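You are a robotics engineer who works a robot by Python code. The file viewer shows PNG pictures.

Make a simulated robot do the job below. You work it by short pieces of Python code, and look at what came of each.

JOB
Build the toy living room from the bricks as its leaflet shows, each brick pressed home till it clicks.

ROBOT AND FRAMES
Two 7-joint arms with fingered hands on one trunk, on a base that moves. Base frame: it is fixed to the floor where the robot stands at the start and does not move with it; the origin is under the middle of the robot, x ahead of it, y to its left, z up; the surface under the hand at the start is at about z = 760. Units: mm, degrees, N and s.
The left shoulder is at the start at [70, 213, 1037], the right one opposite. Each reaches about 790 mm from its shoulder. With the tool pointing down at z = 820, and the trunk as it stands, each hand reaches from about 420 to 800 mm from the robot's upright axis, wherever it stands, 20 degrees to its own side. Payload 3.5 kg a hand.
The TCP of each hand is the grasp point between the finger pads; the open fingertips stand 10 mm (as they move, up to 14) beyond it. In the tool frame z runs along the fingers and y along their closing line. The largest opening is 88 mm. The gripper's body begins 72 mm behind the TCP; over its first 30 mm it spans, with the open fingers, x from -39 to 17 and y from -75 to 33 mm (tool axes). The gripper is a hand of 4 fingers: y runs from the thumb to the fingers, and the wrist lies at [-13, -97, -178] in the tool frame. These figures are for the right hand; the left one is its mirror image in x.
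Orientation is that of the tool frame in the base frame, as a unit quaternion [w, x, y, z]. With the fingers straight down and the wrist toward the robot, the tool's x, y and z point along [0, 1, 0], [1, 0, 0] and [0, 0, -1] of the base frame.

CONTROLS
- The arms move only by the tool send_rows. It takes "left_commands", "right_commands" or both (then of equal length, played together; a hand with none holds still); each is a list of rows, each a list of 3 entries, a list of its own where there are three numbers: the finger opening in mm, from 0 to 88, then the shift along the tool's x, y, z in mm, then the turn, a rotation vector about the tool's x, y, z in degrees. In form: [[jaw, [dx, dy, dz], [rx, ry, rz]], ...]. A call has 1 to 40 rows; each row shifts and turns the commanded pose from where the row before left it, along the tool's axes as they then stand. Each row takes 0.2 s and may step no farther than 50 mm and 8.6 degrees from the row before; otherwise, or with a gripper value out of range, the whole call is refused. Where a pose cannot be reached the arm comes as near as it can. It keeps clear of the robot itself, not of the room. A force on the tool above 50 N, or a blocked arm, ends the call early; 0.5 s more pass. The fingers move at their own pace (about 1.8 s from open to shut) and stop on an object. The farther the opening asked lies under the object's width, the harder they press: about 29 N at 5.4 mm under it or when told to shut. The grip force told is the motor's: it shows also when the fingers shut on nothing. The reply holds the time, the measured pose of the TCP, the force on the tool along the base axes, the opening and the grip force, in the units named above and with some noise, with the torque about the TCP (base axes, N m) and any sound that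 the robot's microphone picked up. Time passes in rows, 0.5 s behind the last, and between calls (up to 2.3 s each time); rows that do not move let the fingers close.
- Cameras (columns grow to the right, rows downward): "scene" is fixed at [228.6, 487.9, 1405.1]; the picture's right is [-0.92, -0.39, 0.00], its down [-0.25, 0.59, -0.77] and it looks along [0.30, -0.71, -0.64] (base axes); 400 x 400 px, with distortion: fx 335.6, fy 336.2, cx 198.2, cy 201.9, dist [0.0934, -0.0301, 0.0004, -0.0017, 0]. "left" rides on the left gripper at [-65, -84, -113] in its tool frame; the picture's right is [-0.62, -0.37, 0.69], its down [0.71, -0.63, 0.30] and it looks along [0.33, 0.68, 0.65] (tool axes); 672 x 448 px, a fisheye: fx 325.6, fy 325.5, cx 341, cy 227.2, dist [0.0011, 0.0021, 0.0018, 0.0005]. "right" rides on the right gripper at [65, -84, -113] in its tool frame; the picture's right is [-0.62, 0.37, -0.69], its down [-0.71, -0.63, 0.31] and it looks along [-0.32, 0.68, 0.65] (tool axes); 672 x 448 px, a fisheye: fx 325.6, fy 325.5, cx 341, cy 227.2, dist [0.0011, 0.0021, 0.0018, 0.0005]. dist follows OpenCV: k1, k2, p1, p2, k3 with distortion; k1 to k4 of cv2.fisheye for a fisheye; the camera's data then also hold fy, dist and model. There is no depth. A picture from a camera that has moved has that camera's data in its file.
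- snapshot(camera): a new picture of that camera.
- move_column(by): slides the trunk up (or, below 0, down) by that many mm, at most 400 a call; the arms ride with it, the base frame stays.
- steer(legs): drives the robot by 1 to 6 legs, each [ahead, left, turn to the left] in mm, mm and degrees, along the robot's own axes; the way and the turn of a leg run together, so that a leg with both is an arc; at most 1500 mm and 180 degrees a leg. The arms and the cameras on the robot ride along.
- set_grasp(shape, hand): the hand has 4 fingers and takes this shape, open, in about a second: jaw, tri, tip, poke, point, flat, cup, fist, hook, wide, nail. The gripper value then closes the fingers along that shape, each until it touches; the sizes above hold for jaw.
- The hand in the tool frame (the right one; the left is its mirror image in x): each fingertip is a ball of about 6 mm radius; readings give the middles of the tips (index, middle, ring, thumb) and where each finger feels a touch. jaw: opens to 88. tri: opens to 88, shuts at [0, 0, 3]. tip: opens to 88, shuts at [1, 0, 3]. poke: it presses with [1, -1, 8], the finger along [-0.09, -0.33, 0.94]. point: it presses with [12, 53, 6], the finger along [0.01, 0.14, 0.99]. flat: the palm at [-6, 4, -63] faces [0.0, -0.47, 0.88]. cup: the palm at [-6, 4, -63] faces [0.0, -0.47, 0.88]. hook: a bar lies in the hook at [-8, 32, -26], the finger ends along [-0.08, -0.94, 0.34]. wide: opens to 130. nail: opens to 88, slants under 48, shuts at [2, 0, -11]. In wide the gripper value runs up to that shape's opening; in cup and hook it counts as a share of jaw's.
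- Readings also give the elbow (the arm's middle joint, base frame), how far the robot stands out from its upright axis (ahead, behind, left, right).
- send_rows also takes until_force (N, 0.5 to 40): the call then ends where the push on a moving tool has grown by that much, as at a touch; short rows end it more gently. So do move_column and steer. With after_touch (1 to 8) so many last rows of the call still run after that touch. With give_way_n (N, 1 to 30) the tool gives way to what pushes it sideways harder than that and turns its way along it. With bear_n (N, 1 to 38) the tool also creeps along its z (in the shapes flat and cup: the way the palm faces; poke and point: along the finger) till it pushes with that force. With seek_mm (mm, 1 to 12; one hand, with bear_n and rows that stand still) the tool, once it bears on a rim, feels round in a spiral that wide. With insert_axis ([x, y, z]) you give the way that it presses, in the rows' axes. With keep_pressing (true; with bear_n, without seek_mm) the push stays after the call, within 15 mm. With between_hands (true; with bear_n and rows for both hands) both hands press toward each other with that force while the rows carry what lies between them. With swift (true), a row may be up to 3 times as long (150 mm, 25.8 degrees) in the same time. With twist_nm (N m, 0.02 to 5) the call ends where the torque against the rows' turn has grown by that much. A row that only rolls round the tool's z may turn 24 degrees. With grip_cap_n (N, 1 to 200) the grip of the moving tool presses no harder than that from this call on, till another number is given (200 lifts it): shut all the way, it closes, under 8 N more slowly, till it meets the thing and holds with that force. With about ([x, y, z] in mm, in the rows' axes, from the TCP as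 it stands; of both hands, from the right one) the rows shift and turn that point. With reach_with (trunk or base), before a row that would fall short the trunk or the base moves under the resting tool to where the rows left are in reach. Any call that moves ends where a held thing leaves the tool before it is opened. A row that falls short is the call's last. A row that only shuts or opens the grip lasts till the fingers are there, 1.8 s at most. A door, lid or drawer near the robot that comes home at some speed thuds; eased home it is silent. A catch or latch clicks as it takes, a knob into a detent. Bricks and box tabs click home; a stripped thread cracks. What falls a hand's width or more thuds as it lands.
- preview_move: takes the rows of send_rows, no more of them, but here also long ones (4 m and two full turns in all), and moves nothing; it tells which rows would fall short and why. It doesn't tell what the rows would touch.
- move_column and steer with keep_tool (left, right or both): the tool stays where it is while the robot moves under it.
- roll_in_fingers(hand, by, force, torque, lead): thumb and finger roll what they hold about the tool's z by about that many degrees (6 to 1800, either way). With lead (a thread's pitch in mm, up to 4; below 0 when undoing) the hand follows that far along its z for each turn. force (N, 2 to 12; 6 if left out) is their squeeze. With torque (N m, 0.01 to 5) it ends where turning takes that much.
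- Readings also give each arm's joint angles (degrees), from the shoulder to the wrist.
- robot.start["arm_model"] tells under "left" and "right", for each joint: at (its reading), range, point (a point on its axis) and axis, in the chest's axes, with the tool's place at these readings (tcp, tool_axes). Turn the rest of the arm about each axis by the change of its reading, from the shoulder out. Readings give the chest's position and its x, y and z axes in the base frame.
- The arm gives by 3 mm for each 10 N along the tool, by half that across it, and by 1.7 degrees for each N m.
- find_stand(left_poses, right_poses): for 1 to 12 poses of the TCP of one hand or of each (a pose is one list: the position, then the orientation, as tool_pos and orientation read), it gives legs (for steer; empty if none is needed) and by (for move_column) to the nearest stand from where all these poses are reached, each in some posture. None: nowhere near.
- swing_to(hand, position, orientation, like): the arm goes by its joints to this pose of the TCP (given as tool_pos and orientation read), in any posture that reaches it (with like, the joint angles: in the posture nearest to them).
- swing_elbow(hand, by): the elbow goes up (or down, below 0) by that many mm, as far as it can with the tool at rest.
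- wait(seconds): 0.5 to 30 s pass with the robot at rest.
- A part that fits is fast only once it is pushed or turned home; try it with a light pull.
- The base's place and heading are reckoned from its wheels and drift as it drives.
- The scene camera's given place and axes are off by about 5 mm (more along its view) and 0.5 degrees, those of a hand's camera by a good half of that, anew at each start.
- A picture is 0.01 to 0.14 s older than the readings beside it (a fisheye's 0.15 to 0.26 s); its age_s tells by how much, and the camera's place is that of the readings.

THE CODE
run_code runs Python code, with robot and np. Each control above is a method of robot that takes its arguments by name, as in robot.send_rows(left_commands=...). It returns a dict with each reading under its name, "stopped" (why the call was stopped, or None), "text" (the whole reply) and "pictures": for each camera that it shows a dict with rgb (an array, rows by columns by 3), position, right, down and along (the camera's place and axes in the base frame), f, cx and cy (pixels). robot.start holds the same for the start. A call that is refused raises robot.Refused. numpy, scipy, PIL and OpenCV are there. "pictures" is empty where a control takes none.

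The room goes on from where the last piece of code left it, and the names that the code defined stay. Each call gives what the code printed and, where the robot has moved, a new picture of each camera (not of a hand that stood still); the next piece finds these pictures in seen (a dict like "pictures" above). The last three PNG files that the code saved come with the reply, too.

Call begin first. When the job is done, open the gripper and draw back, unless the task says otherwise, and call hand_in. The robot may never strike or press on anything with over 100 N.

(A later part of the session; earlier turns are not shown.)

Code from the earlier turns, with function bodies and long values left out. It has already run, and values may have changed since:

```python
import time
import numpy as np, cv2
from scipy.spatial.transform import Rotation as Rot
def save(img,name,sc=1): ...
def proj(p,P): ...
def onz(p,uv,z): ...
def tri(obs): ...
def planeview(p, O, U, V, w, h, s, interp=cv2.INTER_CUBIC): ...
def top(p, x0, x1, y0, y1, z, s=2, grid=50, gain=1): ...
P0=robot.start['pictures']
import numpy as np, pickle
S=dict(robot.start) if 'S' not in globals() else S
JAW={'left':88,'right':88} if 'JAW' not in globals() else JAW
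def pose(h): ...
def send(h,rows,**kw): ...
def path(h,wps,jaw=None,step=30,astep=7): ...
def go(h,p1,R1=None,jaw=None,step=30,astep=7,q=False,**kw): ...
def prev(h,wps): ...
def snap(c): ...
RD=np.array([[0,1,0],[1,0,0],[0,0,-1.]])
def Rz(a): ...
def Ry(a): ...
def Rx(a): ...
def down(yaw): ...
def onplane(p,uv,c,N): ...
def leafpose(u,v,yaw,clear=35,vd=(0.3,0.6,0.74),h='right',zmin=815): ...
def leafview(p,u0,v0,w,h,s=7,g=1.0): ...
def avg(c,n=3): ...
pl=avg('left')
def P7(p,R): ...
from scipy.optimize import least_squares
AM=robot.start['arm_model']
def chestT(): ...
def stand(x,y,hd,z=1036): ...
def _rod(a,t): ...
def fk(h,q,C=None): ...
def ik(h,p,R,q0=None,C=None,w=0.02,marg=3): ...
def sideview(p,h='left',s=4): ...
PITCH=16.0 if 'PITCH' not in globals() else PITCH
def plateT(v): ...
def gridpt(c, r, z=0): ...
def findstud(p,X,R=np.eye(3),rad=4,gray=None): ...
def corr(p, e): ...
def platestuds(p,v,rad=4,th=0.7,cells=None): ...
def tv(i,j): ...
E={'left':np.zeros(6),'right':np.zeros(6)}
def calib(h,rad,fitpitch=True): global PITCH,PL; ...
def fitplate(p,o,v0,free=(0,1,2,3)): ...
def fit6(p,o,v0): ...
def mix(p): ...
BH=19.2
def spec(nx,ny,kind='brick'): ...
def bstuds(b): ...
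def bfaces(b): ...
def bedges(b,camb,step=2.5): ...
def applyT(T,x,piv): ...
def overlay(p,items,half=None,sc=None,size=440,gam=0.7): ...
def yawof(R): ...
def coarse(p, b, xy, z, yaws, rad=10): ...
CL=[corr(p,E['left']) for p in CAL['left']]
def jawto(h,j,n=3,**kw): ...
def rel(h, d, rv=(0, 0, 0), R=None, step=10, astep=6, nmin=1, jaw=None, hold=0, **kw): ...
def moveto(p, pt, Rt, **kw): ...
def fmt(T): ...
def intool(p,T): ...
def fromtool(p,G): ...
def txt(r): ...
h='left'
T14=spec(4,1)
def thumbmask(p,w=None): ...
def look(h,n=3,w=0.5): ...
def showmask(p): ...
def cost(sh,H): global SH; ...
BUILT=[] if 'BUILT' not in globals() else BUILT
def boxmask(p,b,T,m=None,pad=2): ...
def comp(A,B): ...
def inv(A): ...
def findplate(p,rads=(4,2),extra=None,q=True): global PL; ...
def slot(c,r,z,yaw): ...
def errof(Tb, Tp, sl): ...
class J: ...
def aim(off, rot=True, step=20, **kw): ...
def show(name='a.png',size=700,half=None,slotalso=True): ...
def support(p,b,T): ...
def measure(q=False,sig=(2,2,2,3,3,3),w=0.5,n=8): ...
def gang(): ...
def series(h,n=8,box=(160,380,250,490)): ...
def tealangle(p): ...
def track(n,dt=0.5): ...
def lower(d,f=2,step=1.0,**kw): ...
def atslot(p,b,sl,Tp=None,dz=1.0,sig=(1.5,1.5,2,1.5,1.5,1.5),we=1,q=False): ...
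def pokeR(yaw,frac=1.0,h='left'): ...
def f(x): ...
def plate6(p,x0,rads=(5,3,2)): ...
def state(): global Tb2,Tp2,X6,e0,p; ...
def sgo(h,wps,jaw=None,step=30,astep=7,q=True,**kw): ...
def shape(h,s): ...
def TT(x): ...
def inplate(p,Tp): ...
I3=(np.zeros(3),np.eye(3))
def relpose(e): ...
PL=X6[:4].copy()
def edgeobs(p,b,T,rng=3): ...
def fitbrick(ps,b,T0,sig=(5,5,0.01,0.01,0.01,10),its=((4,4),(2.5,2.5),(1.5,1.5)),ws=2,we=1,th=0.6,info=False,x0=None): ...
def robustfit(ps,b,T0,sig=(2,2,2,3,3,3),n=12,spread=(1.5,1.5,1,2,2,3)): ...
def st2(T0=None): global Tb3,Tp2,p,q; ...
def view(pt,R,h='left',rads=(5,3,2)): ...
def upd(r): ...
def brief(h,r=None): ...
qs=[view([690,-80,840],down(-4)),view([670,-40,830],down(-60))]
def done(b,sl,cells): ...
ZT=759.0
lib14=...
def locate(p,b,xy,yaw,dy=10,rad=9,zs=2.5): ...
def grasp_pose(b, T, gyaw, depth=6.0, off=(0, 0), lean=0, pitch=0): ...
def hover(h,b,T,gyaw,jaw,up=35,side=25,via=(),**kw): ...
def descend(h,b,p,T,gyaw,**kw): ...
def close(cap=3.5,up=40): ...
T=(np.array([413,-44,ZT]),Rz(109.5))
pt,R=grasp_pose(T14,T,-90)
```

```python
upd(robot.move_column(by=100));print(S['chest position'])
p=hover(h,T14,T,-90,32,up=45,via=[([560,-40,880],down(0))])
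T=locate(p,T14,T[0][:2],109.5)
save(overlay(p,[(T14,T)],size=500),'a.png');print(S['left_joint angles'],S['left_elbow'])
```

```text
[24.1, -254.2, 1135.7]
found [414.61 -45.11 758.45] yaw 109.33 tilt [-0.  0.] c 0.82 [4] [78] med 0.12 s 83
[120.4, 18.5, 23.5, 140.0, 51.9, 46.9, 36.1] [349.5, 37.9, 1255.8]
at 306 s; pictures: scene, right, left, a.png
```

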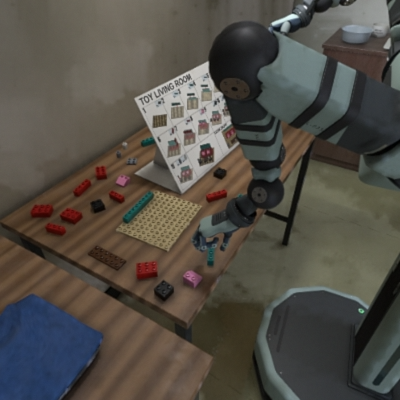

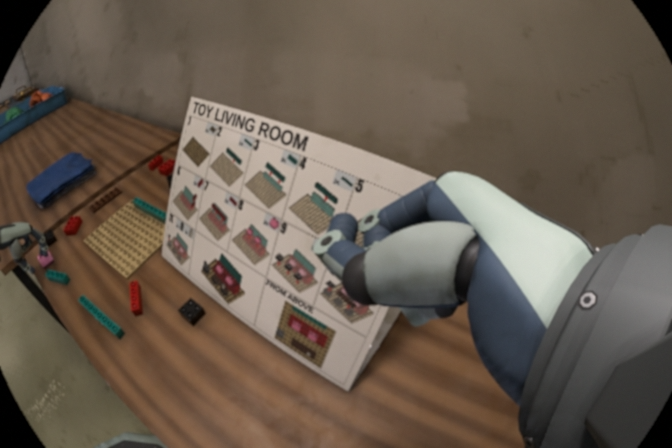

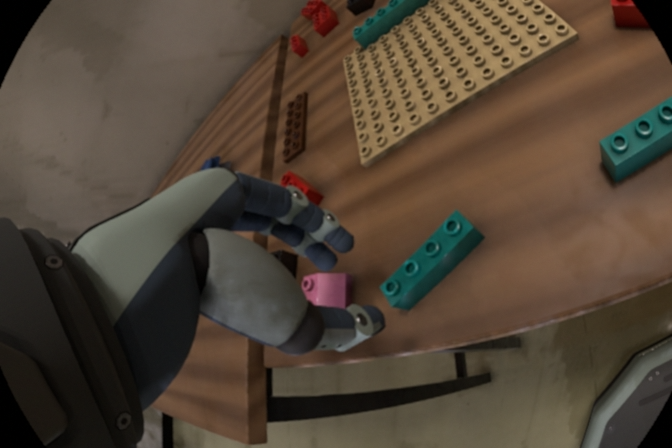

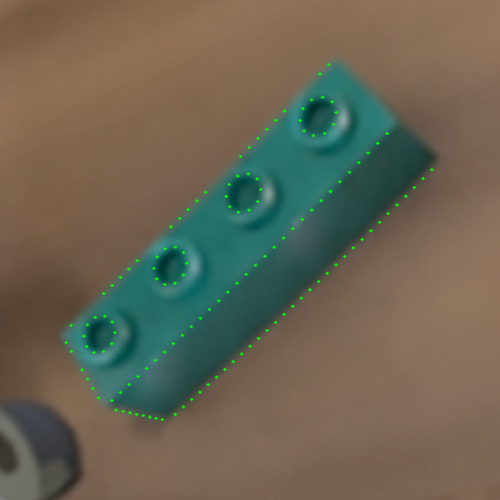

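```python
descend(h,T14,p,T,-90)
close()
```

```text
above [415.03 -45.68 758.44] yaw 109.66 tilt [-0.  0.] [3] s 61
down [413.96 -45.27 759.16] yaw 109.52 tilt [-0.  0.] [3] s 53 G [-0.38 -2.04 16.33]
left t 311.2 pos [415.4, -45.3, 776.3] F [0.4, -0.1, 1.4] w 7.1 g 3.8 touch [[-7.2, 4.9, 4.1], [7.6, 7.3, 2.8], None, [0.0, -9.6, 3.2]] 
left t 313.6 pos [416.0, -44.2, 813.6] F [-0.5, -0.6, 0.9] w 7.1 g 3.9 touch [[-8.6, 5.0, 3.6], [8.3, 7.1, 2.8], None, [-0.4, -9.8, 2.2]] 
held G [ 0.58 -2.14 17.51] [ 2.    1.69 -5.59] [2] s 50
at 314 s; pictures: scene, left, a.png
```

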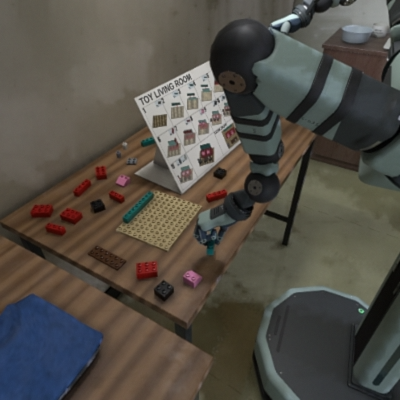

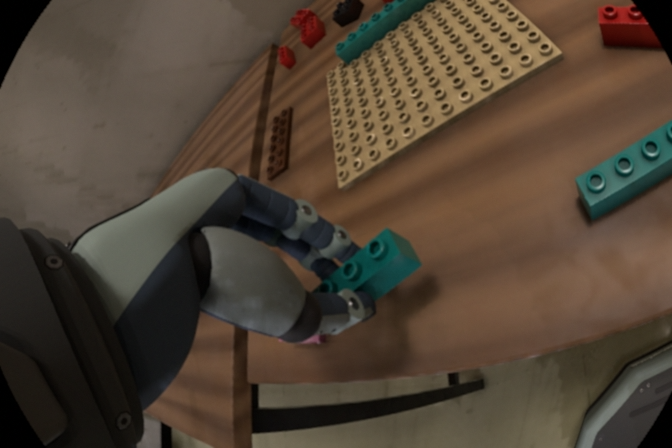

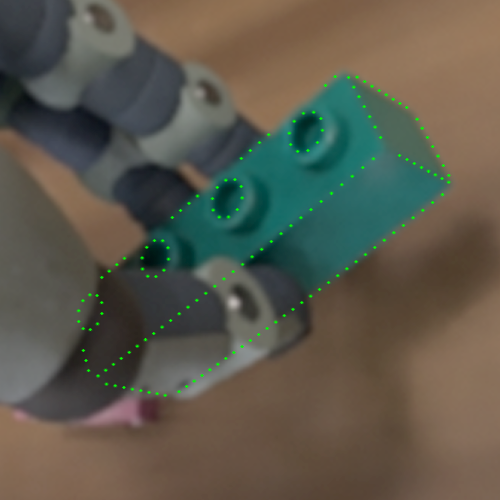

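```python
lib15=r'''
def carry(off=(0,0,40),via=()):
    Tt=comp(plateT(PL),(J.sl[0]+np.array(off,float),J.sl[1]));pt,Rt=comp(Tt,inv(J.G))
    sgo(J.h,list(via)+[(pt,Rt)],step=25,astep=6)
def servo(off=(0,0,9),n=5,tol=0.4,atol=1.2,**kw):
    off=np.array(off,float)
    for i in range(n):
        d=J.e[0]-off
        if i and np.abs(d[:2]).max()<tol and abs(d[2])<1.0 and np.abs(J.e[1]).max()<atol: return True
        aim(off,step=8,until_force=3);measure(n=4,**kw)
    d=J.e[0]-off;return bool(np.abs(d[:2]).max()<tol and np.abs(J.e[1]).max()<atol)
def press(f=25,cap=20,n=12,**kw):
    h=J.h;ax=J.p['tool'][1].T@-J.Tp[1][:,2]
    r=send(h,[[JAW[h],[0,0,0],[0,0,0]]]*n,bear_n=f,grip_cap_n=cap,insert_axis=[float(v) for v in ax],**kw);brief(h,r);return r
def unload(cap=10):
    h=J.h;ax=pose(h)[1].T@[0,0,-1.]
    r=send(h,[[JAW[h],[0,0,0],[0,0,0]]]*8,bear_n=1.5,grip_cap_n=cap,insert_axis=[float(v) for v in ax]);brief(h,r);return r
'''
open('lib15.py','w').write(lib15); exec(lib15)
J.sl=slot(3.5,0,BH,90)
carry(via=[([520,-60,870],down(0))]);measure(n=4)
aim([0,0,18]);measure(n=4)
print(servo())
show(size=600)
```

```text
err [ 0.37  2.54 41.77] [ 0.87 -0.65  1.32] | G [ 0.8  -2.15 17.51] [ 2.69  1.03 -4.39] ns [2] [52] med 0.10 s 50 np 59
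err [-1.16 -0.58 17.65] [0.09 0.45 0.03] | G [ 0.84 -2.31 17.37] [ 2.82  1.33 -4.42] ns [2] [48] med 0.13 s 47 np 57
err [0.86 0.18 9.13] [-0.57  0.27 -2.51] | G [ 1.38 -2.19 17.59] [ 2.33  1.83 -6.99] ns [2] [50] med 0.13 s 44 np 57
err [ 0.34 -0.74  9.75] [ 0.44 -2.04  1.46] | G [ 0.43 -1.72 17.46] [ 2.48 -0.39 -5.39] ns [2] [54] med 0.11 s 46 np 57
err [-0.54 -0.75  9.32] [ 0.01 -0.27  0.69] | G [ 0.31 -1.74 17.41] [ 2.8  -0.53 -4.82] ns [2] [54] med 0.11 s 45 np 59
err [0.22 0.96 8.43] [ 0.67  1.9  -0.44] | G [ 0.63 -2.05 17.5 ] [ 3.52  1.49 -5.38] ns [2] [51] med 0.14 s 44 np 56
err [-0.73 -0.27  9.34] [ 0.22  0.8  -0.8 ] | G [ 0.85 -2.32 17.6 ] [ 3.73  2.19 -5.99] ns [2] [48] med 0.10 s 46 np 57
False
at 325 s; pictures: scene, left, a.png
```

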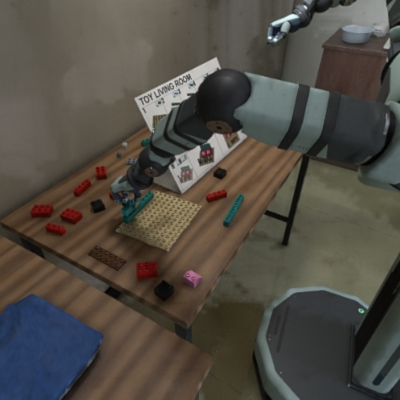

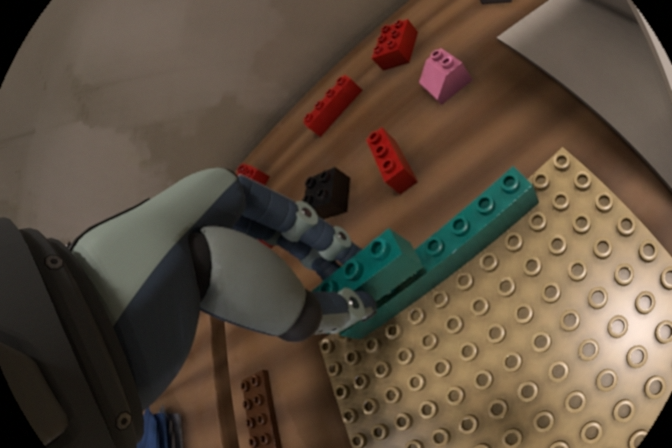

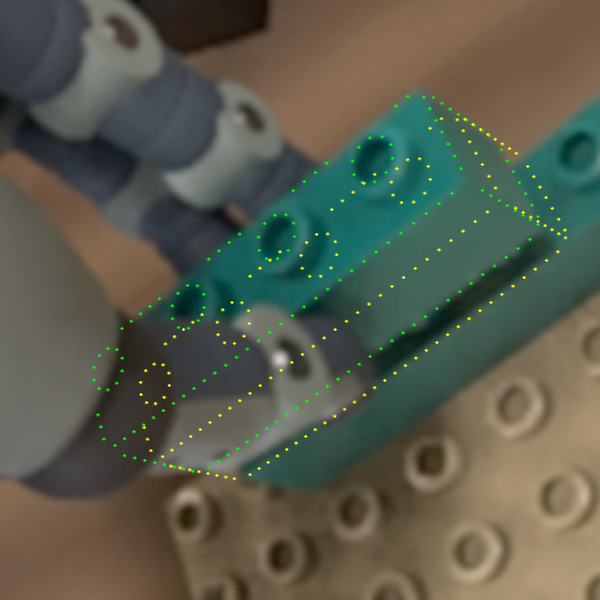

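```python
rel(h,[0.5,0.2,0])
z0=pose(h)[0]
r=lower(10,2);print(pose(h)[0]-z0)
measure(n=4);show(size=600)
```

```text
left t 327.4 pos [667.3, -88.3, 805.0] F [0.2, 0.6, 0.7] w 5.5 g 4.0 touch [[-8.0, 4.4, 4.3], [7.4, 7.1, 2.5], None, [0.0, -9.4, 3.0]] STOP stopped in row 8 (left hand): the force 
[-0.1 -0.7 -6.4]
err [0.39 0.28 3.39] [0.37 0.98 0.21] | G [ 0.62 -2.41 17.53] [ 3.92  2.35 -4.97] ns [2] [50] med 0.12 s 44 np 54
at 328 s; pictures: scene, left, a.png
```

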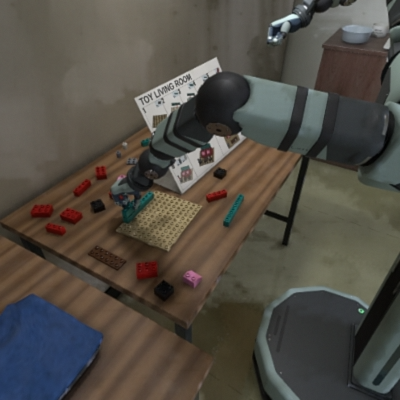

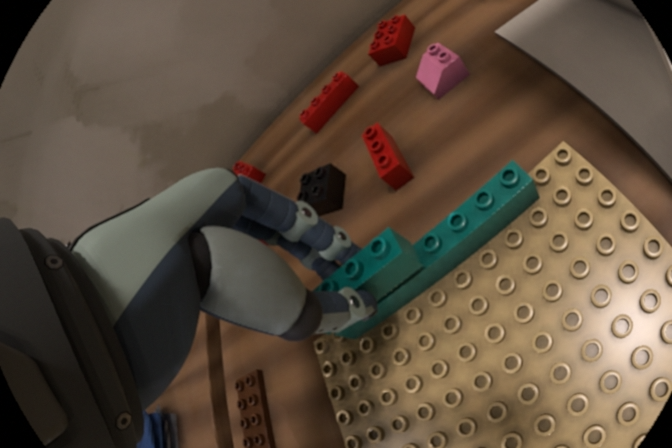

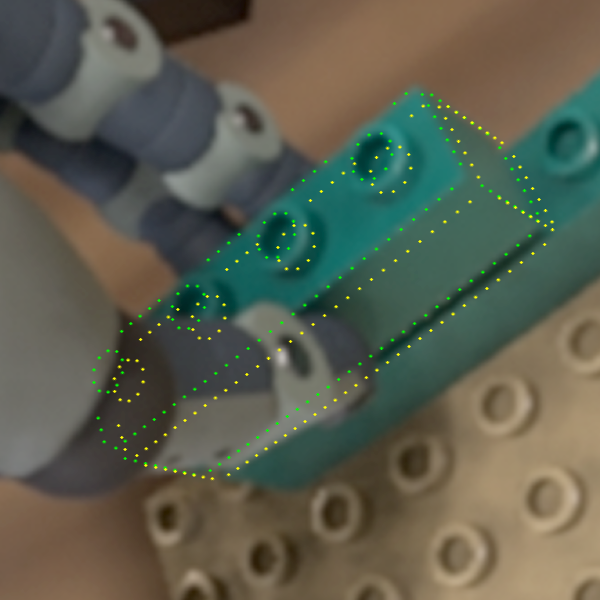

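```python
def staged(fs=(5,10,15,20,26),n=6,capk=0.8,**kw):
    for f in fs:
        r=press(f,max(6,capk*f),n,**kw)
        if 'click' in r['text']: return True
    return False
print(staged())
measure(n=3)
```

```text
left t 329.2 pos [668.0, -87.5, 804.6] F [-0.7, 0.4, 6.0] w 6.7 g 5.3 touch [[-6.7, 5.1, 4.1], [8.0, 6.8, 3.5], None, [0.5, -10.2, 3.8]] 
left t 330.6 pos [668.0, -88.2, 801.9] F [-1.9, 0.2, 8.8] w 8.0 g 8.5 touch [[-8.1, 4.8, 3.7], [7.5, 6.5, 1.9], None, [-0.4, -9.9, 3.1]] 
  >> t=332.0 heard: click
left t 332.0 pos [667.8, -86.1, 799.5] F [-3.4, 0.9, 13.9] w 8.0 g 11.9 touch [[-8.3, 3.1, 4.4], [8.4, 6.2, 1.6], None, [0.2, -9.9, 3.4]] 
True
err [ 0.4   0.14 -0.2 ] [-0.05  0.55 -0.2 ] | G [ 0.64 -3.23 14.67] [ 3.64  2.37 -5.52] ns [2] [45] med 0.08 s 38 np 53
at 333 s; pictures: scene, left
```

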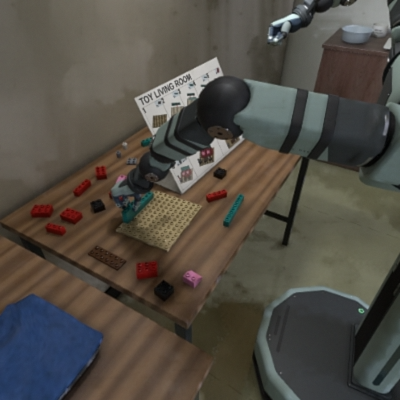

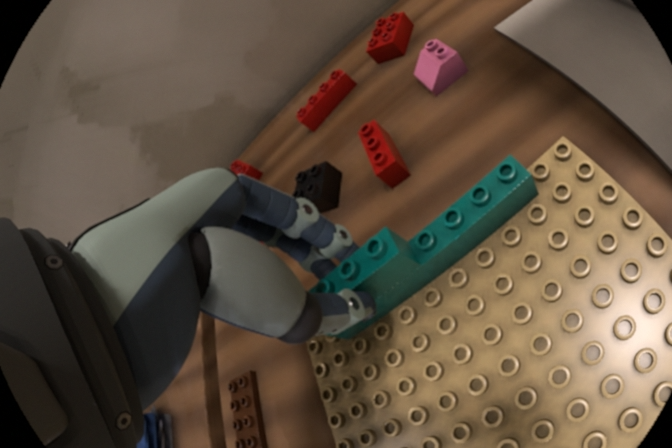

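```python
def letgo(j,up=35,cells=()):
    h=J.h;unload(7);r=jawto(h,j,2);brief(h,r);rel(h,[0,0,up],step=6);done(J.b,J.sl,cells)
letgo(26)
sgo(h,[([690,-60,880],down(-40)),([700,-90,860],down(-65))])
p=look(h);Tp,n=findplate(p,q=False);pfar=p
save(top(p,650,980,-650,-150,ZT+12,2.6,gain=1.2),'a.png')
```

```text
left t 334.3 pos [667.5, -86.7, 801.0] F [0.9, -0.9, 2.2] w 5.7 g 7.0 touch [[-6.3, 4.8, 5.0], [7.9, 7.5, 3.9], None, [0.2, -9.0, 3.1]] 
left t 335.9 pos [667.5, -87.2, 800.2] F [-0.1, -0.6, 0.8] w 27.5 g 0.1 touch None 
plate 86 [ 590.16 -114.3   770.12   -3.9     0.37   -0.27] 0.083
at 341 s; pictures: scene, left, a.png
```

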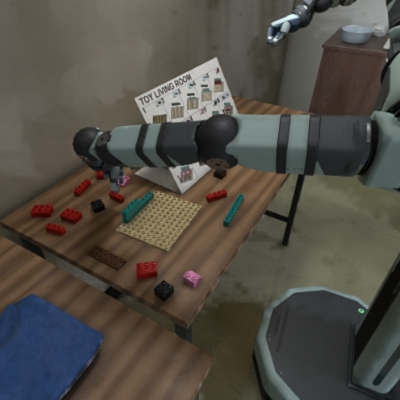

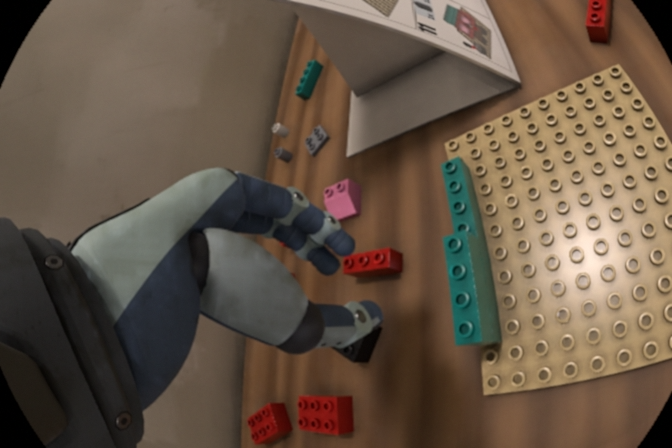

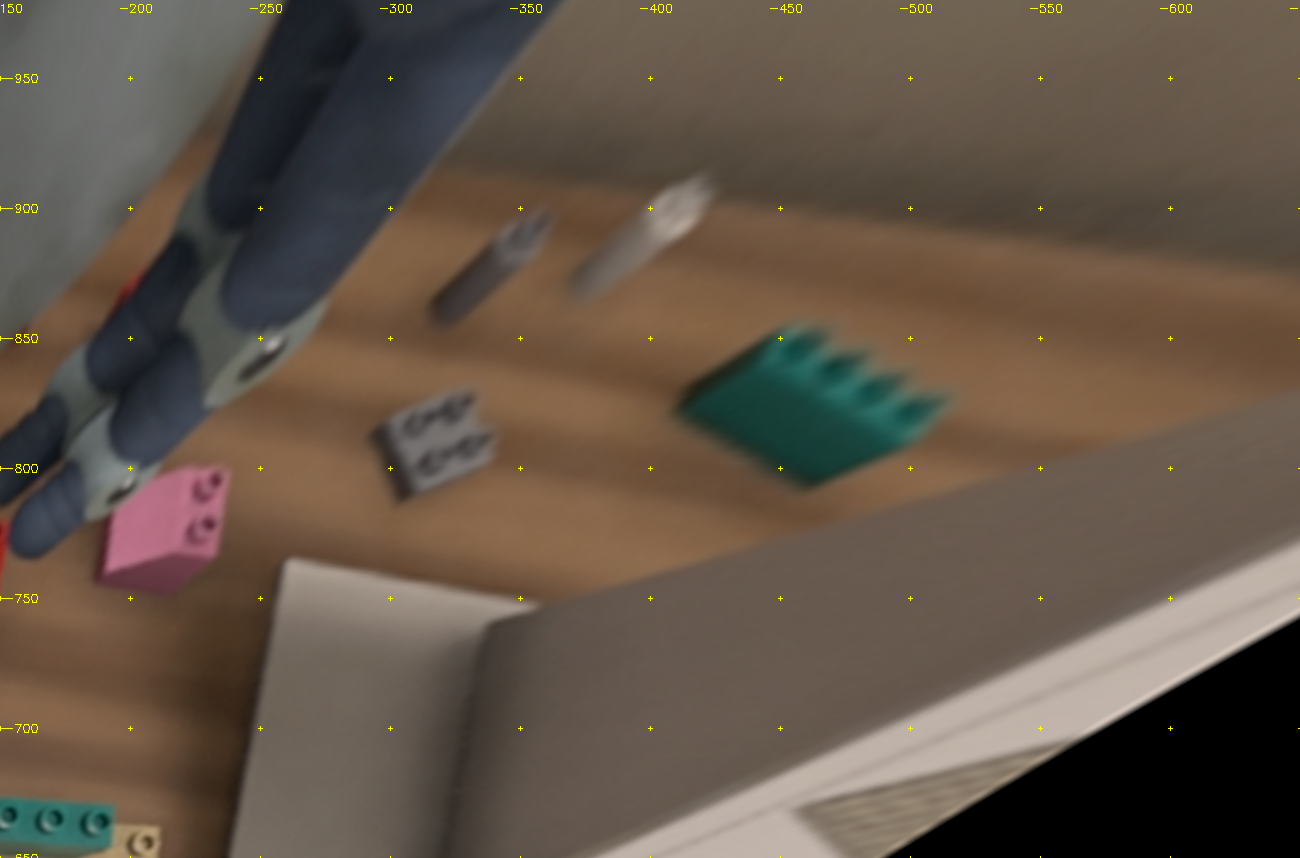

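```python
def shifted(p,d):
    q=dict(p);q['position']=p['position']+np.array(d);return q
pl_=shifted(corr(mix(pl),E['left']),[0,-4,0]);p0l=shifted(corr(P0['left'],E['left']),[0,-4,0]);sc_=shifted(P0['scene'],[0,0,0])
cl9=shifted(CL[9],[0,-4,0]);cl5=shifted(CL[5],[0,-4,0]);cl4=shifted(CL[4],[0,-4,0])
print('TL',tri([(pl_,np.array([864,100])/2.2),(sc_,np.array([402,295])/3)]))
print('BL',tri([(pl_,np.array([1299,397])/2.2),(pfar,(521,85)),(p0l,np.array([1448,258])/2.2)]))
print('base back left',tri([(pl_,np.array([1037,356])/2.2),(pfar,(347,156)),(p0l,np.array([1250,110])/2.2)]))
print('prop low left',tri([(pl_,np.array([1078,258])/2.2),(pfar,(357,95)),(p0l,np.array([1327,62])/2.2)]))
T=(np.array([828,-465,ZT]),Rz(60));T,I=robustfit([pfar],T14,T,sig=(15,15,0.5,0.01,0.01,8),n=20,spread=(8,8,0,0,0,5));print(fmt(T),I['s']);TTB=T
save(np.hstack([overlay(pfar,[(T14,T)],size=672,half=100),cv2.resize(cl5['rgb'][0:224,200:424],(672,672),interpolation=cv2.INTER_CUBIC)]),'a.png')
# wall by feature matching between left views
def wallz(pa,pb):
    out=[]
    n=np.array([np.cos(np.radians(-7.3)),np.sin(np.radians(-7.3)),0]);u=np.array([n[1],-n[0],0])
    for d in range(940,1120,10):
        ims=[]
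        for q in (pa,pb):
            im=planeview(q,n*d+u*100+[0,0,1000],u,[0,0,-1],200,200,1).astype(np.float32).mean(2);im=cv2.GaussianBlur(im,(0,0),2)-cv2.GaussianBlur(im,(0,0),12);ims.append(im[10:-10,10:-10].ravel())
        out.append((d,round(float(np.corrcoef(*ims)[0,1]),2)))
    return out
print(wallz(pl_,pfar))
print(wallz(pl_,cl5))
sn=avg('scene');save(sn['rgb'][100:400,200:400],'b.png',3)
```

```text
TL (array([ 724.82, -247.85, 1036.14]), [array([-4.8,  0.6]), array([1.5, 0.9])])
BL (array([ 582.59, -235.81,  761.37]), [array([-0.2, -0.1]), array([-0.8, -0.8]), array([0. , 0.9])])
base back left (array([ 770.  , -268.5 ,  763.87]), [array([ 0.1, -0.2]), array([-0.3,  0. ]), array([-0.1,  0.3])])
prop low left (array([ 743.86, -348.69,  764.18]), [array([0.7, 0.5]), array([0.5, 0.7]), array([-0.4, -1.3])])
[ 822.19 -459.15  759.23] yaw 59.70 tilt [-0.  0.] 51.75285753540342
[(940, 0.07), (950, 0.06), (960, 0.05), (970, 0.07), (980, 0.08), (990, 0.05), (1000, -0.05), (1010, -0.14), (1020, -0.13), (1030, -0.07), (1040, 0.01), (1050, 0.06), (1060, 0.08), (1070, 0.06), (1080, 0.01), (1090, -0.04), (1100, -0.07), (1110, -0.1)]
[(940, -0.07), (950, -0.06), (960, -0.05), (970, -0.05), (980, -0.05), (990, -0.03), (1000, -0.02), (1010, -0.02), (1020, -0.01), (1030, 0.0), (1040, 0.01), (1050, 0.02), (1060, 0.02), (1070, 0.05), (1080, 0.07), (1090, 0.07), (1100, 0.06), (1110, 0.04)]
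at 341 s; pictures: a.png, b.png
```

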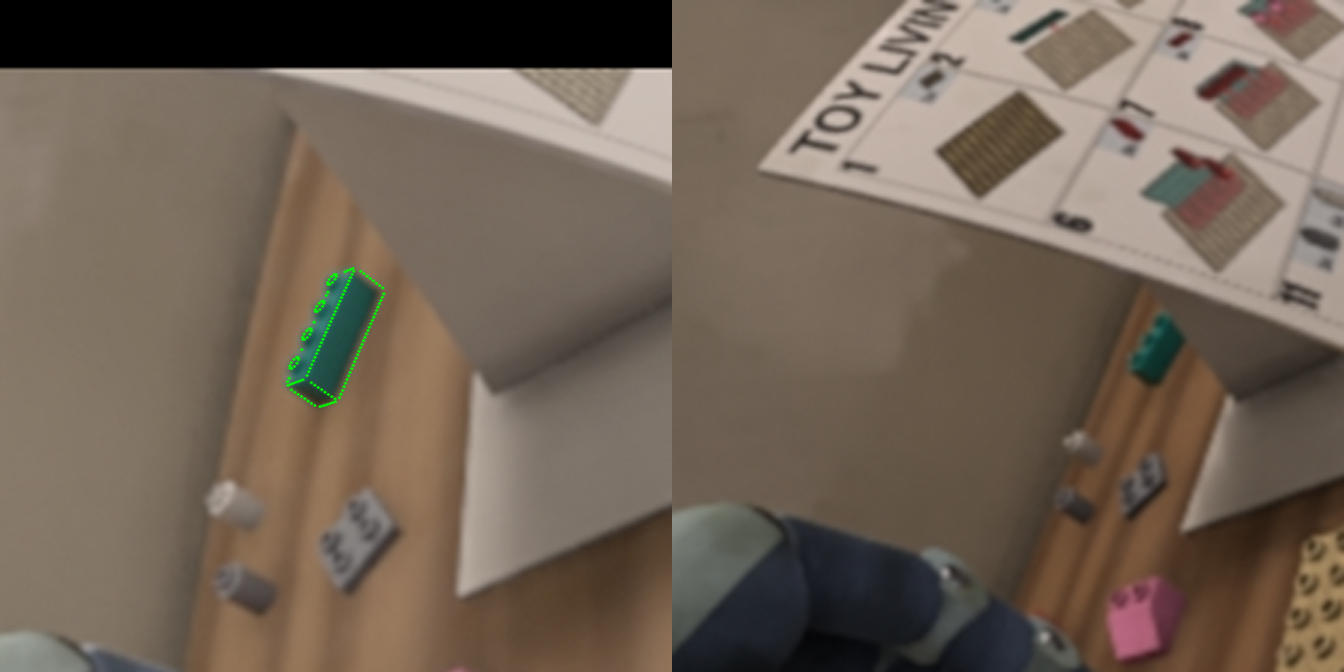

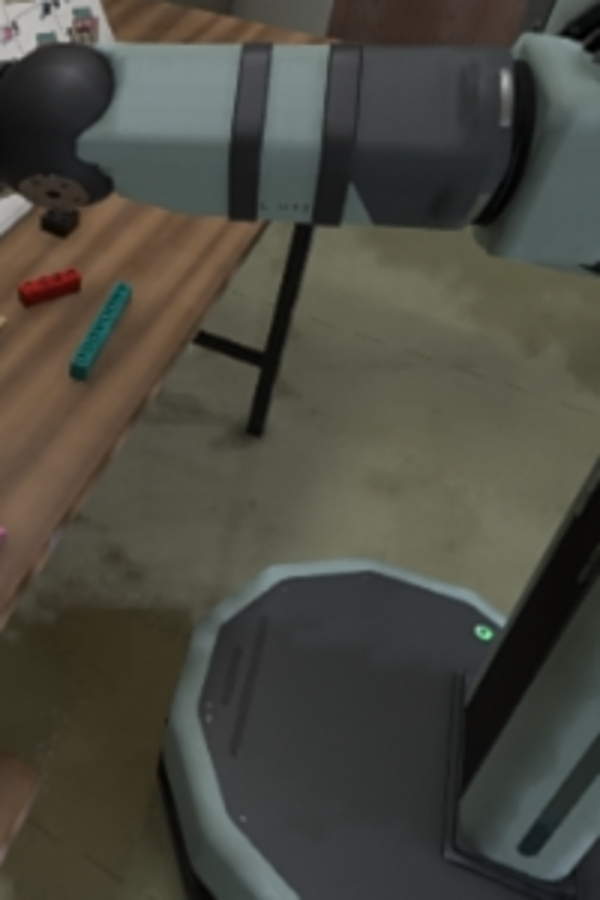

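```python
for uv in [(351.7,325),(348.3,385.7),(390,399)]: print('col',[onz(sn,uv,z)-[20.7,-252,0] for z in (230,280)])
print('base front',[onz(sn,(253.5,352),z) for z in (100,200,280)], 'base right',[onz(sn,(320,286),z) for z in (200,280)])
BL=np.array([582.6,-235.8,761.4]);BBL=np.array([770,-268.5,763.9]);e_b=(BBL-BL)*[1,1,0];e_b/=np.linalg.norm(e_b);e_u=np.array([e_b[1],-e_b[0],0]);print(e_b,e_u)
PLL=np.array([743.9,-348.7,764.2])
for uv in [(340,73),(312,38),(297,18)]:
    X=onplane(pfar,uv,PLL,e_u);print('prop edge',(X-BL)@e_b,(X-BL)@e_u,X[2])
for q,uv in [(pl_,np.array([864,100])/2.2),(cl5,np.array([200+88/3,170/3]))]:
    X=onplane(q,uv,BL,e_u);print('TL',X,(X-BL)@e_b,X[2])
print(tri([(pl_,np.array([864,100])/2.2),(cl5,np.array([200+88/3-.33,170/3-.33]))]))
```

```text
col [array([ -46.41, -125.3 ,  230.  ]), array([-35.59, -88.49, 280.  ])]
col [array([-48.45, 102.49, 230.  ]), array([-37.55, 129.61, 280.  ])]
col [array([-168.14,   89.47,  230.  ]), array([-152.14,  117.14,  280.  ])]
base front [array([ 286.26, -198.05,  100.  ]), array([ 281.84, -145.49,  200.  ]), array([ 278.3 , -103.44,  280.  ])] base right [array([  99.93, -534.12,  200.  ]), array([ 108.47, -466.28,  280.  ])]
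[ 0.99 -0.17  0.  ] [-0.17 -0.99  0.  ]
prop edge 168.7732875366767 83.49271390286458 804.1487925562539
prop edge 155.70171874145586 83.49271390286455 858.5183299765379
prop edge 147.7285530755227 83.49271390286458 885.6599459140753
TL [ 731.27 -261.74 1024.8 ] 150.91145454771998 1024.8005524501734
TL [ 731.78 -261.83 1024.15] 151.43295022877837 1024.1462654993
(array([ 731.44, -261.79, 1024.71]), [array([-0.1,  0.1]), array([ 0. , -0.1])])
at 341 s; pictures: none, as the robot has not moved
```

```python
lib16=r'''
from scipy.spatial import cKDTree
BL=np.array([582.6,-235.8,761.4]);e_b=np.array([0.985,-0.172,0]);e_u=np.array([-0.172,-0.985,0]);NW=np.array([0.992,-0.127,0]);WALLD=980
def _cloud():
    P=[]
    for u in np.arange(0,426,6):
        for t in np.linspace(0,1,52): P.append([151.5*t,u,263.5*t])
        for b in np.arange(0,191,8): P.append([b,u,2])
        if 80<u<345:
            for t in np.linspace(0,1,38): P.append([179-54*t,u,220*t])
    for u in (83,342):
        for t in np.linspace(0,1,38):
            for b in np.arange(126*t,179-54*t,6): P.append([b,u,220*t])
    P=np.array(P);return BL+P[:,:1]*e_b+P[:,1:2]*e_u+P[:,2:]*[0,0,1]
LEAF=cKDTree(_cloud());WOFF=(np.zeros(3),np.eye(3)) if 'WOFF' not in globals() else WOFF  # world -> odometry
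def spheres(h,q,C=None,w=32):
    a,B,pts,_=fk(h,q,C);sx=np.array([1 if h=='left' else -1,1,1]);T_=lambda v:a+B@(np.array(v,float)*sx);out=[]
    def cap(n,p0,p1,r0,r1,k):
        for t in np.linspace(0,1,k): out.append((n,p0+(p1-p0)*t,r0+(r1-r0)*t))
    cap('upper',pts[1],pts[3],65,60,7);cap('fore',pts[3],pts[5],58,42,8);cap('wrist',pts[5],T_([12,-50,-115]),44,38,4)
    cap('cam',T_([-65,-84,-113]),T_([-55,-100,-135]),26,26,2);cap('camarm',T_([-55,-100,-135]),T_([0,-70,-140]),18,18,3)
    cap('palm',T_([10,-35,-100]),T_([10,22,-68]),30,28,4)
    for x in (-5,20): cap('fing',T_([x,28,-62]),T_([x,w/2+24,-28]),10,10,3)
    cap('fing',T_([0,w/2+24,-28]),T_([0,w/2+6,3]),10,7,3);cap('thumb',T_([0,-25,-65]),T_([0,-w/2-13,-12]),15,8,4)
    return out
def clearance(h,q,C=None,w=32):
    sp=spheres(h,q,C,w);P=(np.array([s[1] for s in sp])-WOFF[0])@WOFF[1];r=np.array([s[2] for s in sp])
    dl=LEAF.query(P)[0]-r;dw=WALLD-P@NW-r;dt=np.where([s[0] in('fing','thumb') for s in sp],999,P[:,2]-r-800)
    i,j,k=dl.argmin(),dw.argmin(),dt.argmin()
    return min(dl[i],dw[j],dt[k]+15),'leaf %s %.0f wall %s %.0f low %s %.0f'%(sp[i][0],dl[i],sp[j][0],dw[j],sp[k][0],dt[k]+41)
def standok(x,y,hd):
    P=np.array([[-45,115,0],[-45,-115,0],[-170,115,0],[-170,-115,0]])@Rz(hd).T+[x,y,0]
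    return 368-(P@NW).max()
SEEDS=[[120,10,30,70,30,0,-20],[110,35,60,70,40,10,-40],[130,-5,0,80,0,-20,0],[100,50,80,60,60,0,-60],[140,20,20,90,10,-30,-30]]
def bestik(h,p,R,C,w=32):
    best=(-999,None,'')
    for s in SEEDS:
        q,e=ik(h,p,R,s,C,marg=6)
        if e<0.5 and q[3]>22:
            c,t=clearance(h,q,C,w)
            if c>best[0]: best=(c,q,t)
    return best
'''
open('lib16.py','w').write(lib16); exec(lib16)
print(clearance('left',S['left_joint angles']))
res=[]
t0=time.time()
for (x,y,hd) in [(250,-330,-30),(250,-400,-30),(250,-480,-15),(250,-400,-50),(200,-330,-45),(280,-300,-20),(250,-560,0)]:
    for z in (1170,1270):
        for lean in (0,-15,-30,15,30):
            pt,R=grasp_pose(T14,TTB,-90,lean=lean)
            c,q,t=bestik('left',pt,R,stand(x,y,hd,z));res.append((c,(x,y,hd,z),round(standok(x,y,hd)),lean,None if q is None else q.round().tolist(),t))
for r_ in sorted(res,key=lambda a:-a[0])[:16]: print(round(r_[0]),r_[1:])
print(time.time()-t0)
```

```text
(np.float64(116.23541657418946), 'leaf fing 121 wall fing 227 low palm 142')
2 ((280, -300, -20, 1170), 71, -30, [67.0, 31.0, 83.0, 78.0, 19.0, 12.0, -57.0], 'leaf fore 2 wall palm 40 low palm 42')
1 ((250, -400, -50, 1170), 24, -30, [109.0, 56.0, -16.0, 99.0, -44.0, 13.0, -32.0], 'leaf fore 1 wall palm 40 low palm 42')
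1 ((250, -400, -50, 1270), 24, -15, [86.0, 38.0, -9.0, 88.0, -39.0, 32.0, -21.0], 'leaf fore 1 wall palm 46 low palm 51')
1 ((250, -400, -50, 1270), 24, -30, [75.0, 48.0, 0.0, 76.0, -52.0, 18.0, -22.0], 'leaf fore 1 wall palm 40 low palm 42')
0 ((250, -400, -50, 1170), 24, -15, [113.0, 42.0, -21.0, 108.0, -35.0, 27.0, -29.0], 'leaf fore -0 wall palm 46 low palm 51')
-5 ((250, -330, -30, 1170), 75, -30, [66.0, 49.0, 81.0, 85.0, 15.0, 9.0, -56.0], 'leaf fore -5 wall palm 40 low palm 42')
-8 ((250, -400, -50, 1270), 24, 0, [91.0, 43.0, 5.0, 96.0, -11.0, 39.0, -29.0], 'leaf fore -8 wall fing 51 low palm 56')
-12 ((250, -400, -50, 1170), 24, 0, [118.0, 49.0, -4.0, 114.0, -2.0, 37.0, -32.0], 'leaf fore -12 wall fing 51 low palm 56')
-15 ((250, -400, -30, 1170), 66, -15, [106.0, 17.0, -4.0, 96.0, -23.0, 22.0, -16.0], 'leaf fore -15 wall palm 46 low palm 51')
-15 ((250, -400, -30, 1270), 66, -15, [86.0, 15.0, -2.0, 76.0, -25.0, 23.0, -13.0], 'leaf fore -15 wall palm 46 low palm 51')
-16 ((250, -330, -30, 1170), 75, -15, [101.0, 23.0, 21.0, 90.0, -1.0, 18.0, -21.0], 'leaf fore -16 wall palm 46 low palm 51')
-17 ((250, -400, -30, 1170), 66, -30, [100.0, 29.0, -0.0, 88.0, -36.0, 11.0, -19.0], 'leaf fore -17 wall palm 40 low palm 42')
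-18 ((250, -330, -30, 1270), 75, -15, [81.0, 21.0, 26.0, 70.0, -7.0, 17.0, -25.0], 'leaf fore -18 wall palm 46 low palm 51')
-19 ((200, -330, -45, 1170), 93, -15, [105.0, 44.0, 12.0, 91.0, -7.0, 16.0, -27.0], 'leaf fore -19 wall palm 46 low palm 51')
-20 ((200, -330, -45, 1270), 93, -15, [82.0, 38.0, 19.0, 71.0, -14.0, 15.0, -24.0], 'leaf fore -20 wall palm 46 low palm 51')
-21 ((250, -400, -30, 1270), 66, -30, [78.0, 25.0, 5.0, 65.0, -39.0, 11.0, -14.0], 'leaf fore -21 wall palm 40 low palm 42')
7.79268479347229
at 341 s; pictures: none, as the robot has not moved
```

```python
src=open('lib16.py').read().replace("65,60,7","50,47,7").replace("pts[3],pts[5],58,42,8","pts[3],pts[5],46,38,10").replace("44,38,4","39,36,4")
src+=r'''
def allclear(h,q,C,w):
    sp=spheres(h,q,C,w);P=(np.array([s[1] for s in sp])-WOFF[0])@WOFF[1];r=np.array([s[2] for s in sp]);fi=np.array([s[0] in('fing','thumb','palm') for s in sp])
    return np.r_[LEAF.query(P)[0]-r+fi*10,WALLD-P@NW-r+fi*10,np.where(fi,99,P[:,2]-r-785)]
def optstand(h,posefn,st0,q0,w=32,fix=False,want=50,leanmax=35,pitchmax=0.01,lw=0.15):
    rg=np.array(AM[h]['range']);lo=np.r_[rg[:,0]+8,0,-570,-70,1050,-leanmax,-pitchmax];hi=np.r_[rg[:,1]-8,330,-230,70,1272,leanmax,pitchmax];lo[3]=25
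    if fix: lo[7:11]=np.array(st0)-.01;hi[7:11]=np.array(st0)+.01
    def f(x):
        C=stand(*x[7:11]);p,R=posefn(x[11],x[12]);a,B,_,_=fk(h,x[:7],C)
        return np.r_[(a-p)*5,np.degrees(Rot.from_matrix(B@R.T).as_rotvec())*15,np.clip(want-allclear(h,x[:7],C,w),0,None)**2/30,0 if fix else 3*max(0,45-standok(*x[7:10])),lw*x[11],0.5*x[12],0.02*x[9]]
    s=least_squares(f,np.clip(np.r_[q0,st0,0,0],lo+.001,hi-.001),bounds=(lo,hi),max_nfev=60,x_scale=np.r_[[1]*7,5,5,1,5,1,1])
    x=s.x;return s.cost,x,np.linalg.norm(s.fun[:6])/5,clearance(h,x[:7],stand(*x[7:11]),w)[1]
'''
open('lib16.py','w').write(src);exec(src)
t0=time.time()
for hh,gy,w_ in (('left',-90,32),('left',180,80),('right',-90,32),('right',0,80),('right',90,32)):
    out=[]
    for q0 in (SEEDS[0],SEEDS[1],SEEDS[4]):
        q0=np.array(q0)*([1]*7 if hh=='left' else [1,1,-1,1,-1,1,-1])
        out.append(optstand(hh,lambda l,pi:grasp_pose(T14,TTB,gy,lean=l,pitch=pi),[250,-380,-30 if hh=='left' else 30,1220],q0,w_))
    c,x,e,t=min(out,key=lambda a:a[0]);print(hh,gy,round(c),x.round().tolist(),round(e,1),t,round(standok(*x[7:10])))
print(time.time()-t0)
```

```text
left -90 2511 [97.0, 39.0, -12.0, 89.0, -47.0, 17.0, -16.0, 247.0, -360.0, -48.0, 1199.0, -30.0, 0.0] 7.6 leaf fore 16 wall palm 33 low palm 43 37
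left 180 2 [96.0, 30.0, -1.0, 74.0, -39.0, -25.0, -102.0, 260.0, -411.0, -35.0, 1199.0, 10.0, 0.0] 0.0 leaf cam 47 wall wrist 46 low palm 57 45
right -90 2963 [97.0, 44.0, 16.0, 90.0, 59.0, 17.0, 19.0, 253.0, -230.0, 38.0, 1202.0, -29.0, 0.0] 8.5 leaf fore 15 wall palm 40 low palm 54 37
right 0 4 [94.0, 20.0, -10.0, 70.0, -50.0, -10.0, -40.0, 265.0, -395.0, 19.0, 1192.0, 16.0, 0.0] 0.0 leaf cam 45 wall palm 42 low palm 51 45
right 90 1306 [91.0, 49.0, 15.0, 67.0, -33.0, -50.0, -155.0, 236.0, -403.0, 30.0, 1178.0, -35.0, 0.0] 6.0 leaf fing 42 wall wrist 24 low cam 49 49
16.592628002166748
at 341 s; pictures: none, as the robot has not moved
```

```python
lib17=r'''
def drive(x,y,hd,keep=None,first='turn'):
    x0,y0,h0=S['robot x, y, heading'];d=np.array([x-x0,y-y0,0]);kw={'keep_tool':keep} if keep else {}
    legs=[]
    if first=='turn' and abs(hd-h0)>1: legs.append([0,0,float(hd-h0)])
    v=Rz(hd if (first=='turn' and abs(hd-h0)>1) else h0).T@d
    if np.linalg.norm(v)>5: legs.append([float(v[0]),float(v[1]),0])
    if first!='turn' and abs(hd-h0)>1: legs.append([0,0,float(hd-h0)])
    r=upd(robot.steer(legs=legs,**kw));print('at',S['robot x, y, heading'],r['stopped'],S['left_tool_pos'],S['right_tool_pos']);return r
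def column(z,keep=None):
    r=upd(robot.move_column(by=float(z-S['chest position'][2]),**({'keep_tool':keep} if keep else {})));print('chest',S['chest position'],r['stopped'])
def armcheck(h='left'):
    print(h,S[h+'_joint angles'],clearance(h,S[h+'_joint angles'],w=S[h+'_grip_width'])[1])
'''
open('lib17.py','w').write(lib17);exec(lib17)
PLW=PL.copy()   # plate in the reference frame
sgo(h,[([620,20,920],down(-50))])
shape(h,'tip');jawto(h,80,2)
column(1200,'left')
drive(160,-345,-35,'left');armcheck();armcheck('right')
sn=avg('scene');save(sn['rgb'],'a.png',2.2)
```

```text
chest [24.2, -255.0, 1199.8] None
at [161.3, -343.4, -35.3] None [624.3, 10.1, 921.2] [294.8, -901.5, 1147.4]
left [170.8, 56.0, -96.0, 103.1, -55.5, -24.9, -87.3] leaf fing 201 wall fing 293 low palm 201
right [160.1, 31.1, -52.4, 99.6, -69.1, -31.6, 3.4] leaf fing 421 wall fing 516 low upper 391
at 356 s; pictures: scene, right, left, a.png
```

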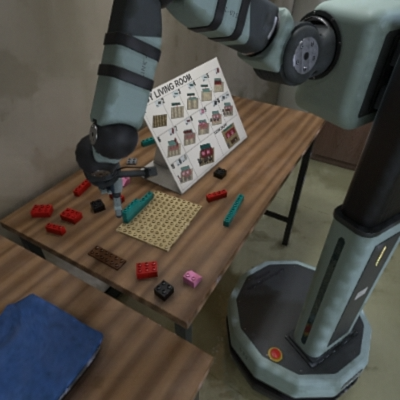

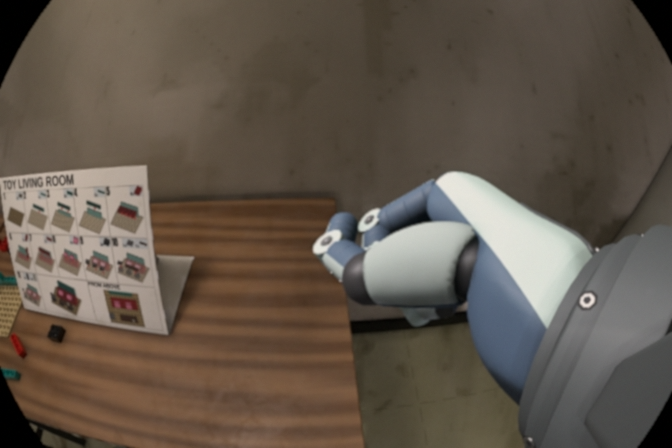

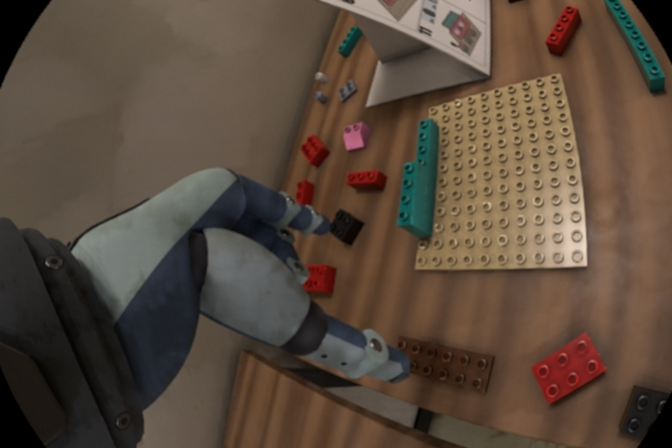

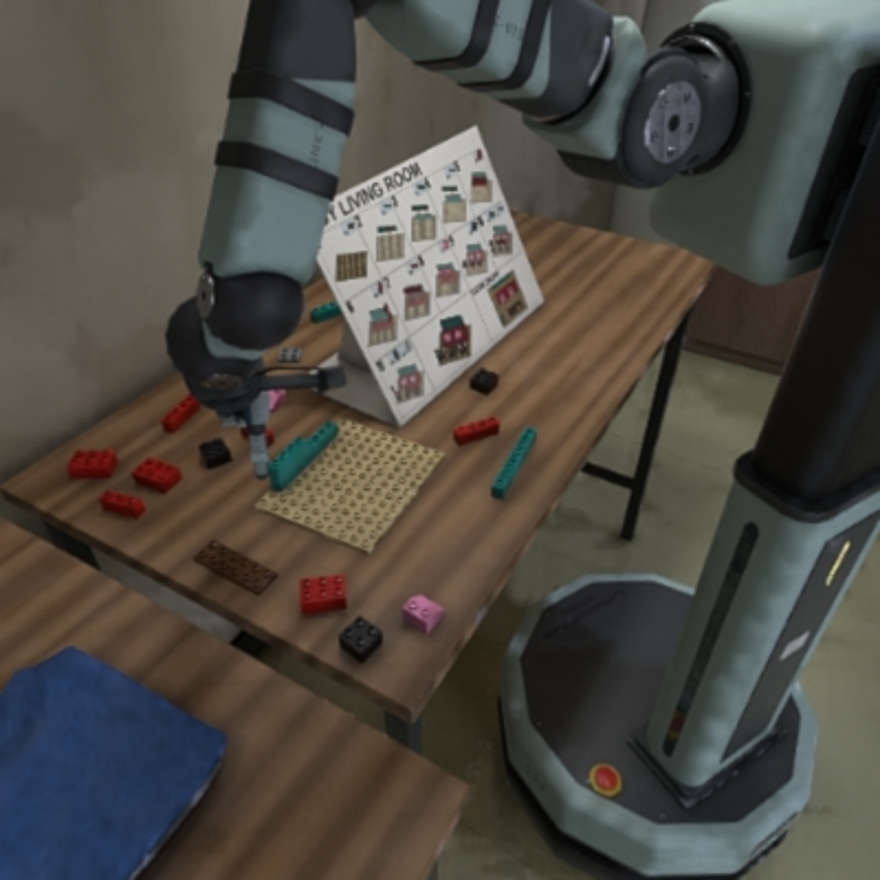

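```python
x0,y0,h0=S['robot x, y, heading']
for uv in [(648,742),(690,785),(628,738),(685,805),(788,732)]:
    for z in (240,270):
        X=onz(sn,np.array(uv)/2.2,z);print(uv,z,X,Rz(h0).T@(X-[x0,y0,0]),'edge gap',368-X@NW)
p=look(h);Tp,n=findplate(p,(8,6,4,2),q=False);print(PL-PLW)
Xc=np.array([x0,y0,0])+Rz(h0)@[-45,115,0]
for z in (255,500,759,900): print(z,proj(sn,Xc+[0,0,z])*2.2)
```

```text
(648, 742) 240 [ 159.22 -235.82  240.  ] [-63.87  86.6  240.  ] edge gap 180.10780282402263
(648, 742) 270 [ 161.   -217.18  270.  ] [-73.18 102.84 270.  ] edge gap 180.7021972238847
(690, 785) 240 [  87.29 -192.38  240.  ] [-147.67   80.49  240.  ] edge gap 256.97113782646704
(690, 785) 270 [  90.93 -174.86  270.  ] [-154.82   96.89  270.  ] edge gap 255.58638876218586
(628, 738) 240 [ 190.39 -229.33  240.  ] [-42.17 109.9  240.  ] edge gap 150.00987662614847
(628, 738) 270 [ 191.37 -210.87  270.  ] [-52.04 125.54 270.  ] edge gap 151.37925839699696
(685, 805) 240 [  90.09 -158.28  240.  ] [-165.09  109.93  240.  ] edge gap 258.5271870240819
(685, 805) 270 [  93.66 -141.64  270.  ] [-171.79  125.57  270.  ] edge gap 257.10237146256577
(788, 732) 240 [ -46.38 -347.58  240.  ] [-167.08 -123.42  240.  ] edge gap 369.8662872152365
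(788, 732) 270 [ -39.3  -326.07  270.  ] [-173.73 -101.77  270.  ] edge gap 365.57461644323655
plate 88 [ 595.29 -108.58  770.16   -4.66    0.07   -0.16] 0.097
[ 5.12  5.69  0.26 -0.77]
255 [628.28 736.09]
500 [655.45 645.26]
759 [694.99 516.89]
900 [724.05 425.44]
at 356 s; pictures: scene
```

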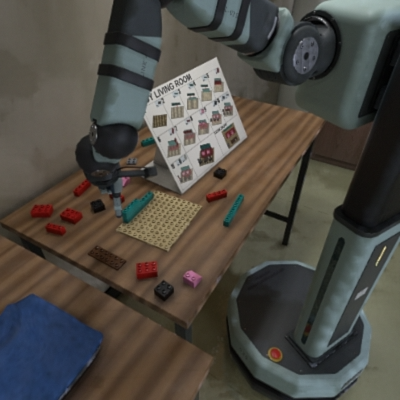

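```python
lib18=r'''
def lattice(p):
    global PL
    for it in range(3):
        cnt={}
        for nm,cells,d in (('L',[(-1,r) for r in range(10)],(0,1)),('R',[(12,r) for r in range(10)],(0,-1)),('B',[(c,-1) for c in range(12)],(1,0)),('F',[(c,10) for c in range(12)],(-1,0))):
            cnt[nm]=(len(platestuds(p,PL,1.5,0.75,cells)),d)
        k=max(cnt,key=lambda k:cnt[k][0])
        if cnt[k][0]<3: return
        print('lattice shift',k,cnt);PL[:3]+=Rz(PL[3])@np.array([cnt[k][1][0],cnt[k][1][1],0.])*PITCH;findplate(p,(3,2))
def keepplate():
    global PLW
    T=comp(inv(WOFF),plateT(PL));PLW=np.r_[T[0],yawof(T[1])]
def reloc(h='left'):
    global WOFF
    p=look(h);findplate(p,(8,7,5,3));lattice(p);Tp,n=findplate(p,(3,2));W=comp(plateT(PL),inv(plateT(PLW)));WOFF=(W[0]*[1,1,0],W[1]);print('reloc',n,PL,'d',PL-PLW);return p
def W2O(T): return comp(WOFF,T)
def simpath(h,wps,w=None,q=None,C=None):
    q=np.array(S[h+'_joint angles']) if q is None else q;p0,R0=fk(h,q,C)[:2];worst=(999,'')
    for k,(p1,R1) in enumerate(wps):
        rv=Rot.from_matrix(R0.T@R1).as_rotvec();n=int(max(2,np.linalg.norm(p1-p0)/25,np.degrees(np.linalg.norm(rv))/7));wk=(999,'');em=0
        for t in np.linspace(0,1,n+1)[1:]:
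            q,e=ik(h,p0+(np.array(p1)-p0)*t,R0@Rot.from_rotvec(rv*t).as_matrix(),q,C,w=0.05);wk=min(wk,clearance(h,q,C,w or S[h+'_grip_width']));em=max(em,e)
        print(k,q.round().tolist(),'e %.0f'%em,wk[1]);p0,R0=np.array(p1,float),R1
    return q
'''
open('lib18.py','w').write(lib18);exec(lib18)
p=reloc()
sgo(h,[([720,-40,940],down(-80))])
tg=W2O((np.array([262,-408,0.]),Rz(-35)))
drive(tg[0][0],tg[0][1],yawof(tg[1]),'left',first='move');armcheck()
p=reloc()
```

```text
lattice shift R {'L': (0, (0, 1)), 'R': (9, (0, -1)), 'B': (0, (1, 0)), 'F': (0, (-1, 0))}
reloc 98 [ 594.13 -124.88  770.01   -4.71] d [  3.94 -10.58   0.22  -0.78]
at [268.0, -418.2, -35.2] None [723.1, -43.2, 938.1] [398.6, -973.9, 1146.6]
left [154.5, 61.6, -92.2, 82.8, -77.9, -40.8, -89.6] leaf fing 155 wall fing 217 low palm 220
reloc 95 [ 594.89 -126.23  769.53   -4.73] d [  4.7  -11.93  -0.27  -0.8 ]
at 363 s; pictures: scene, right, left
```

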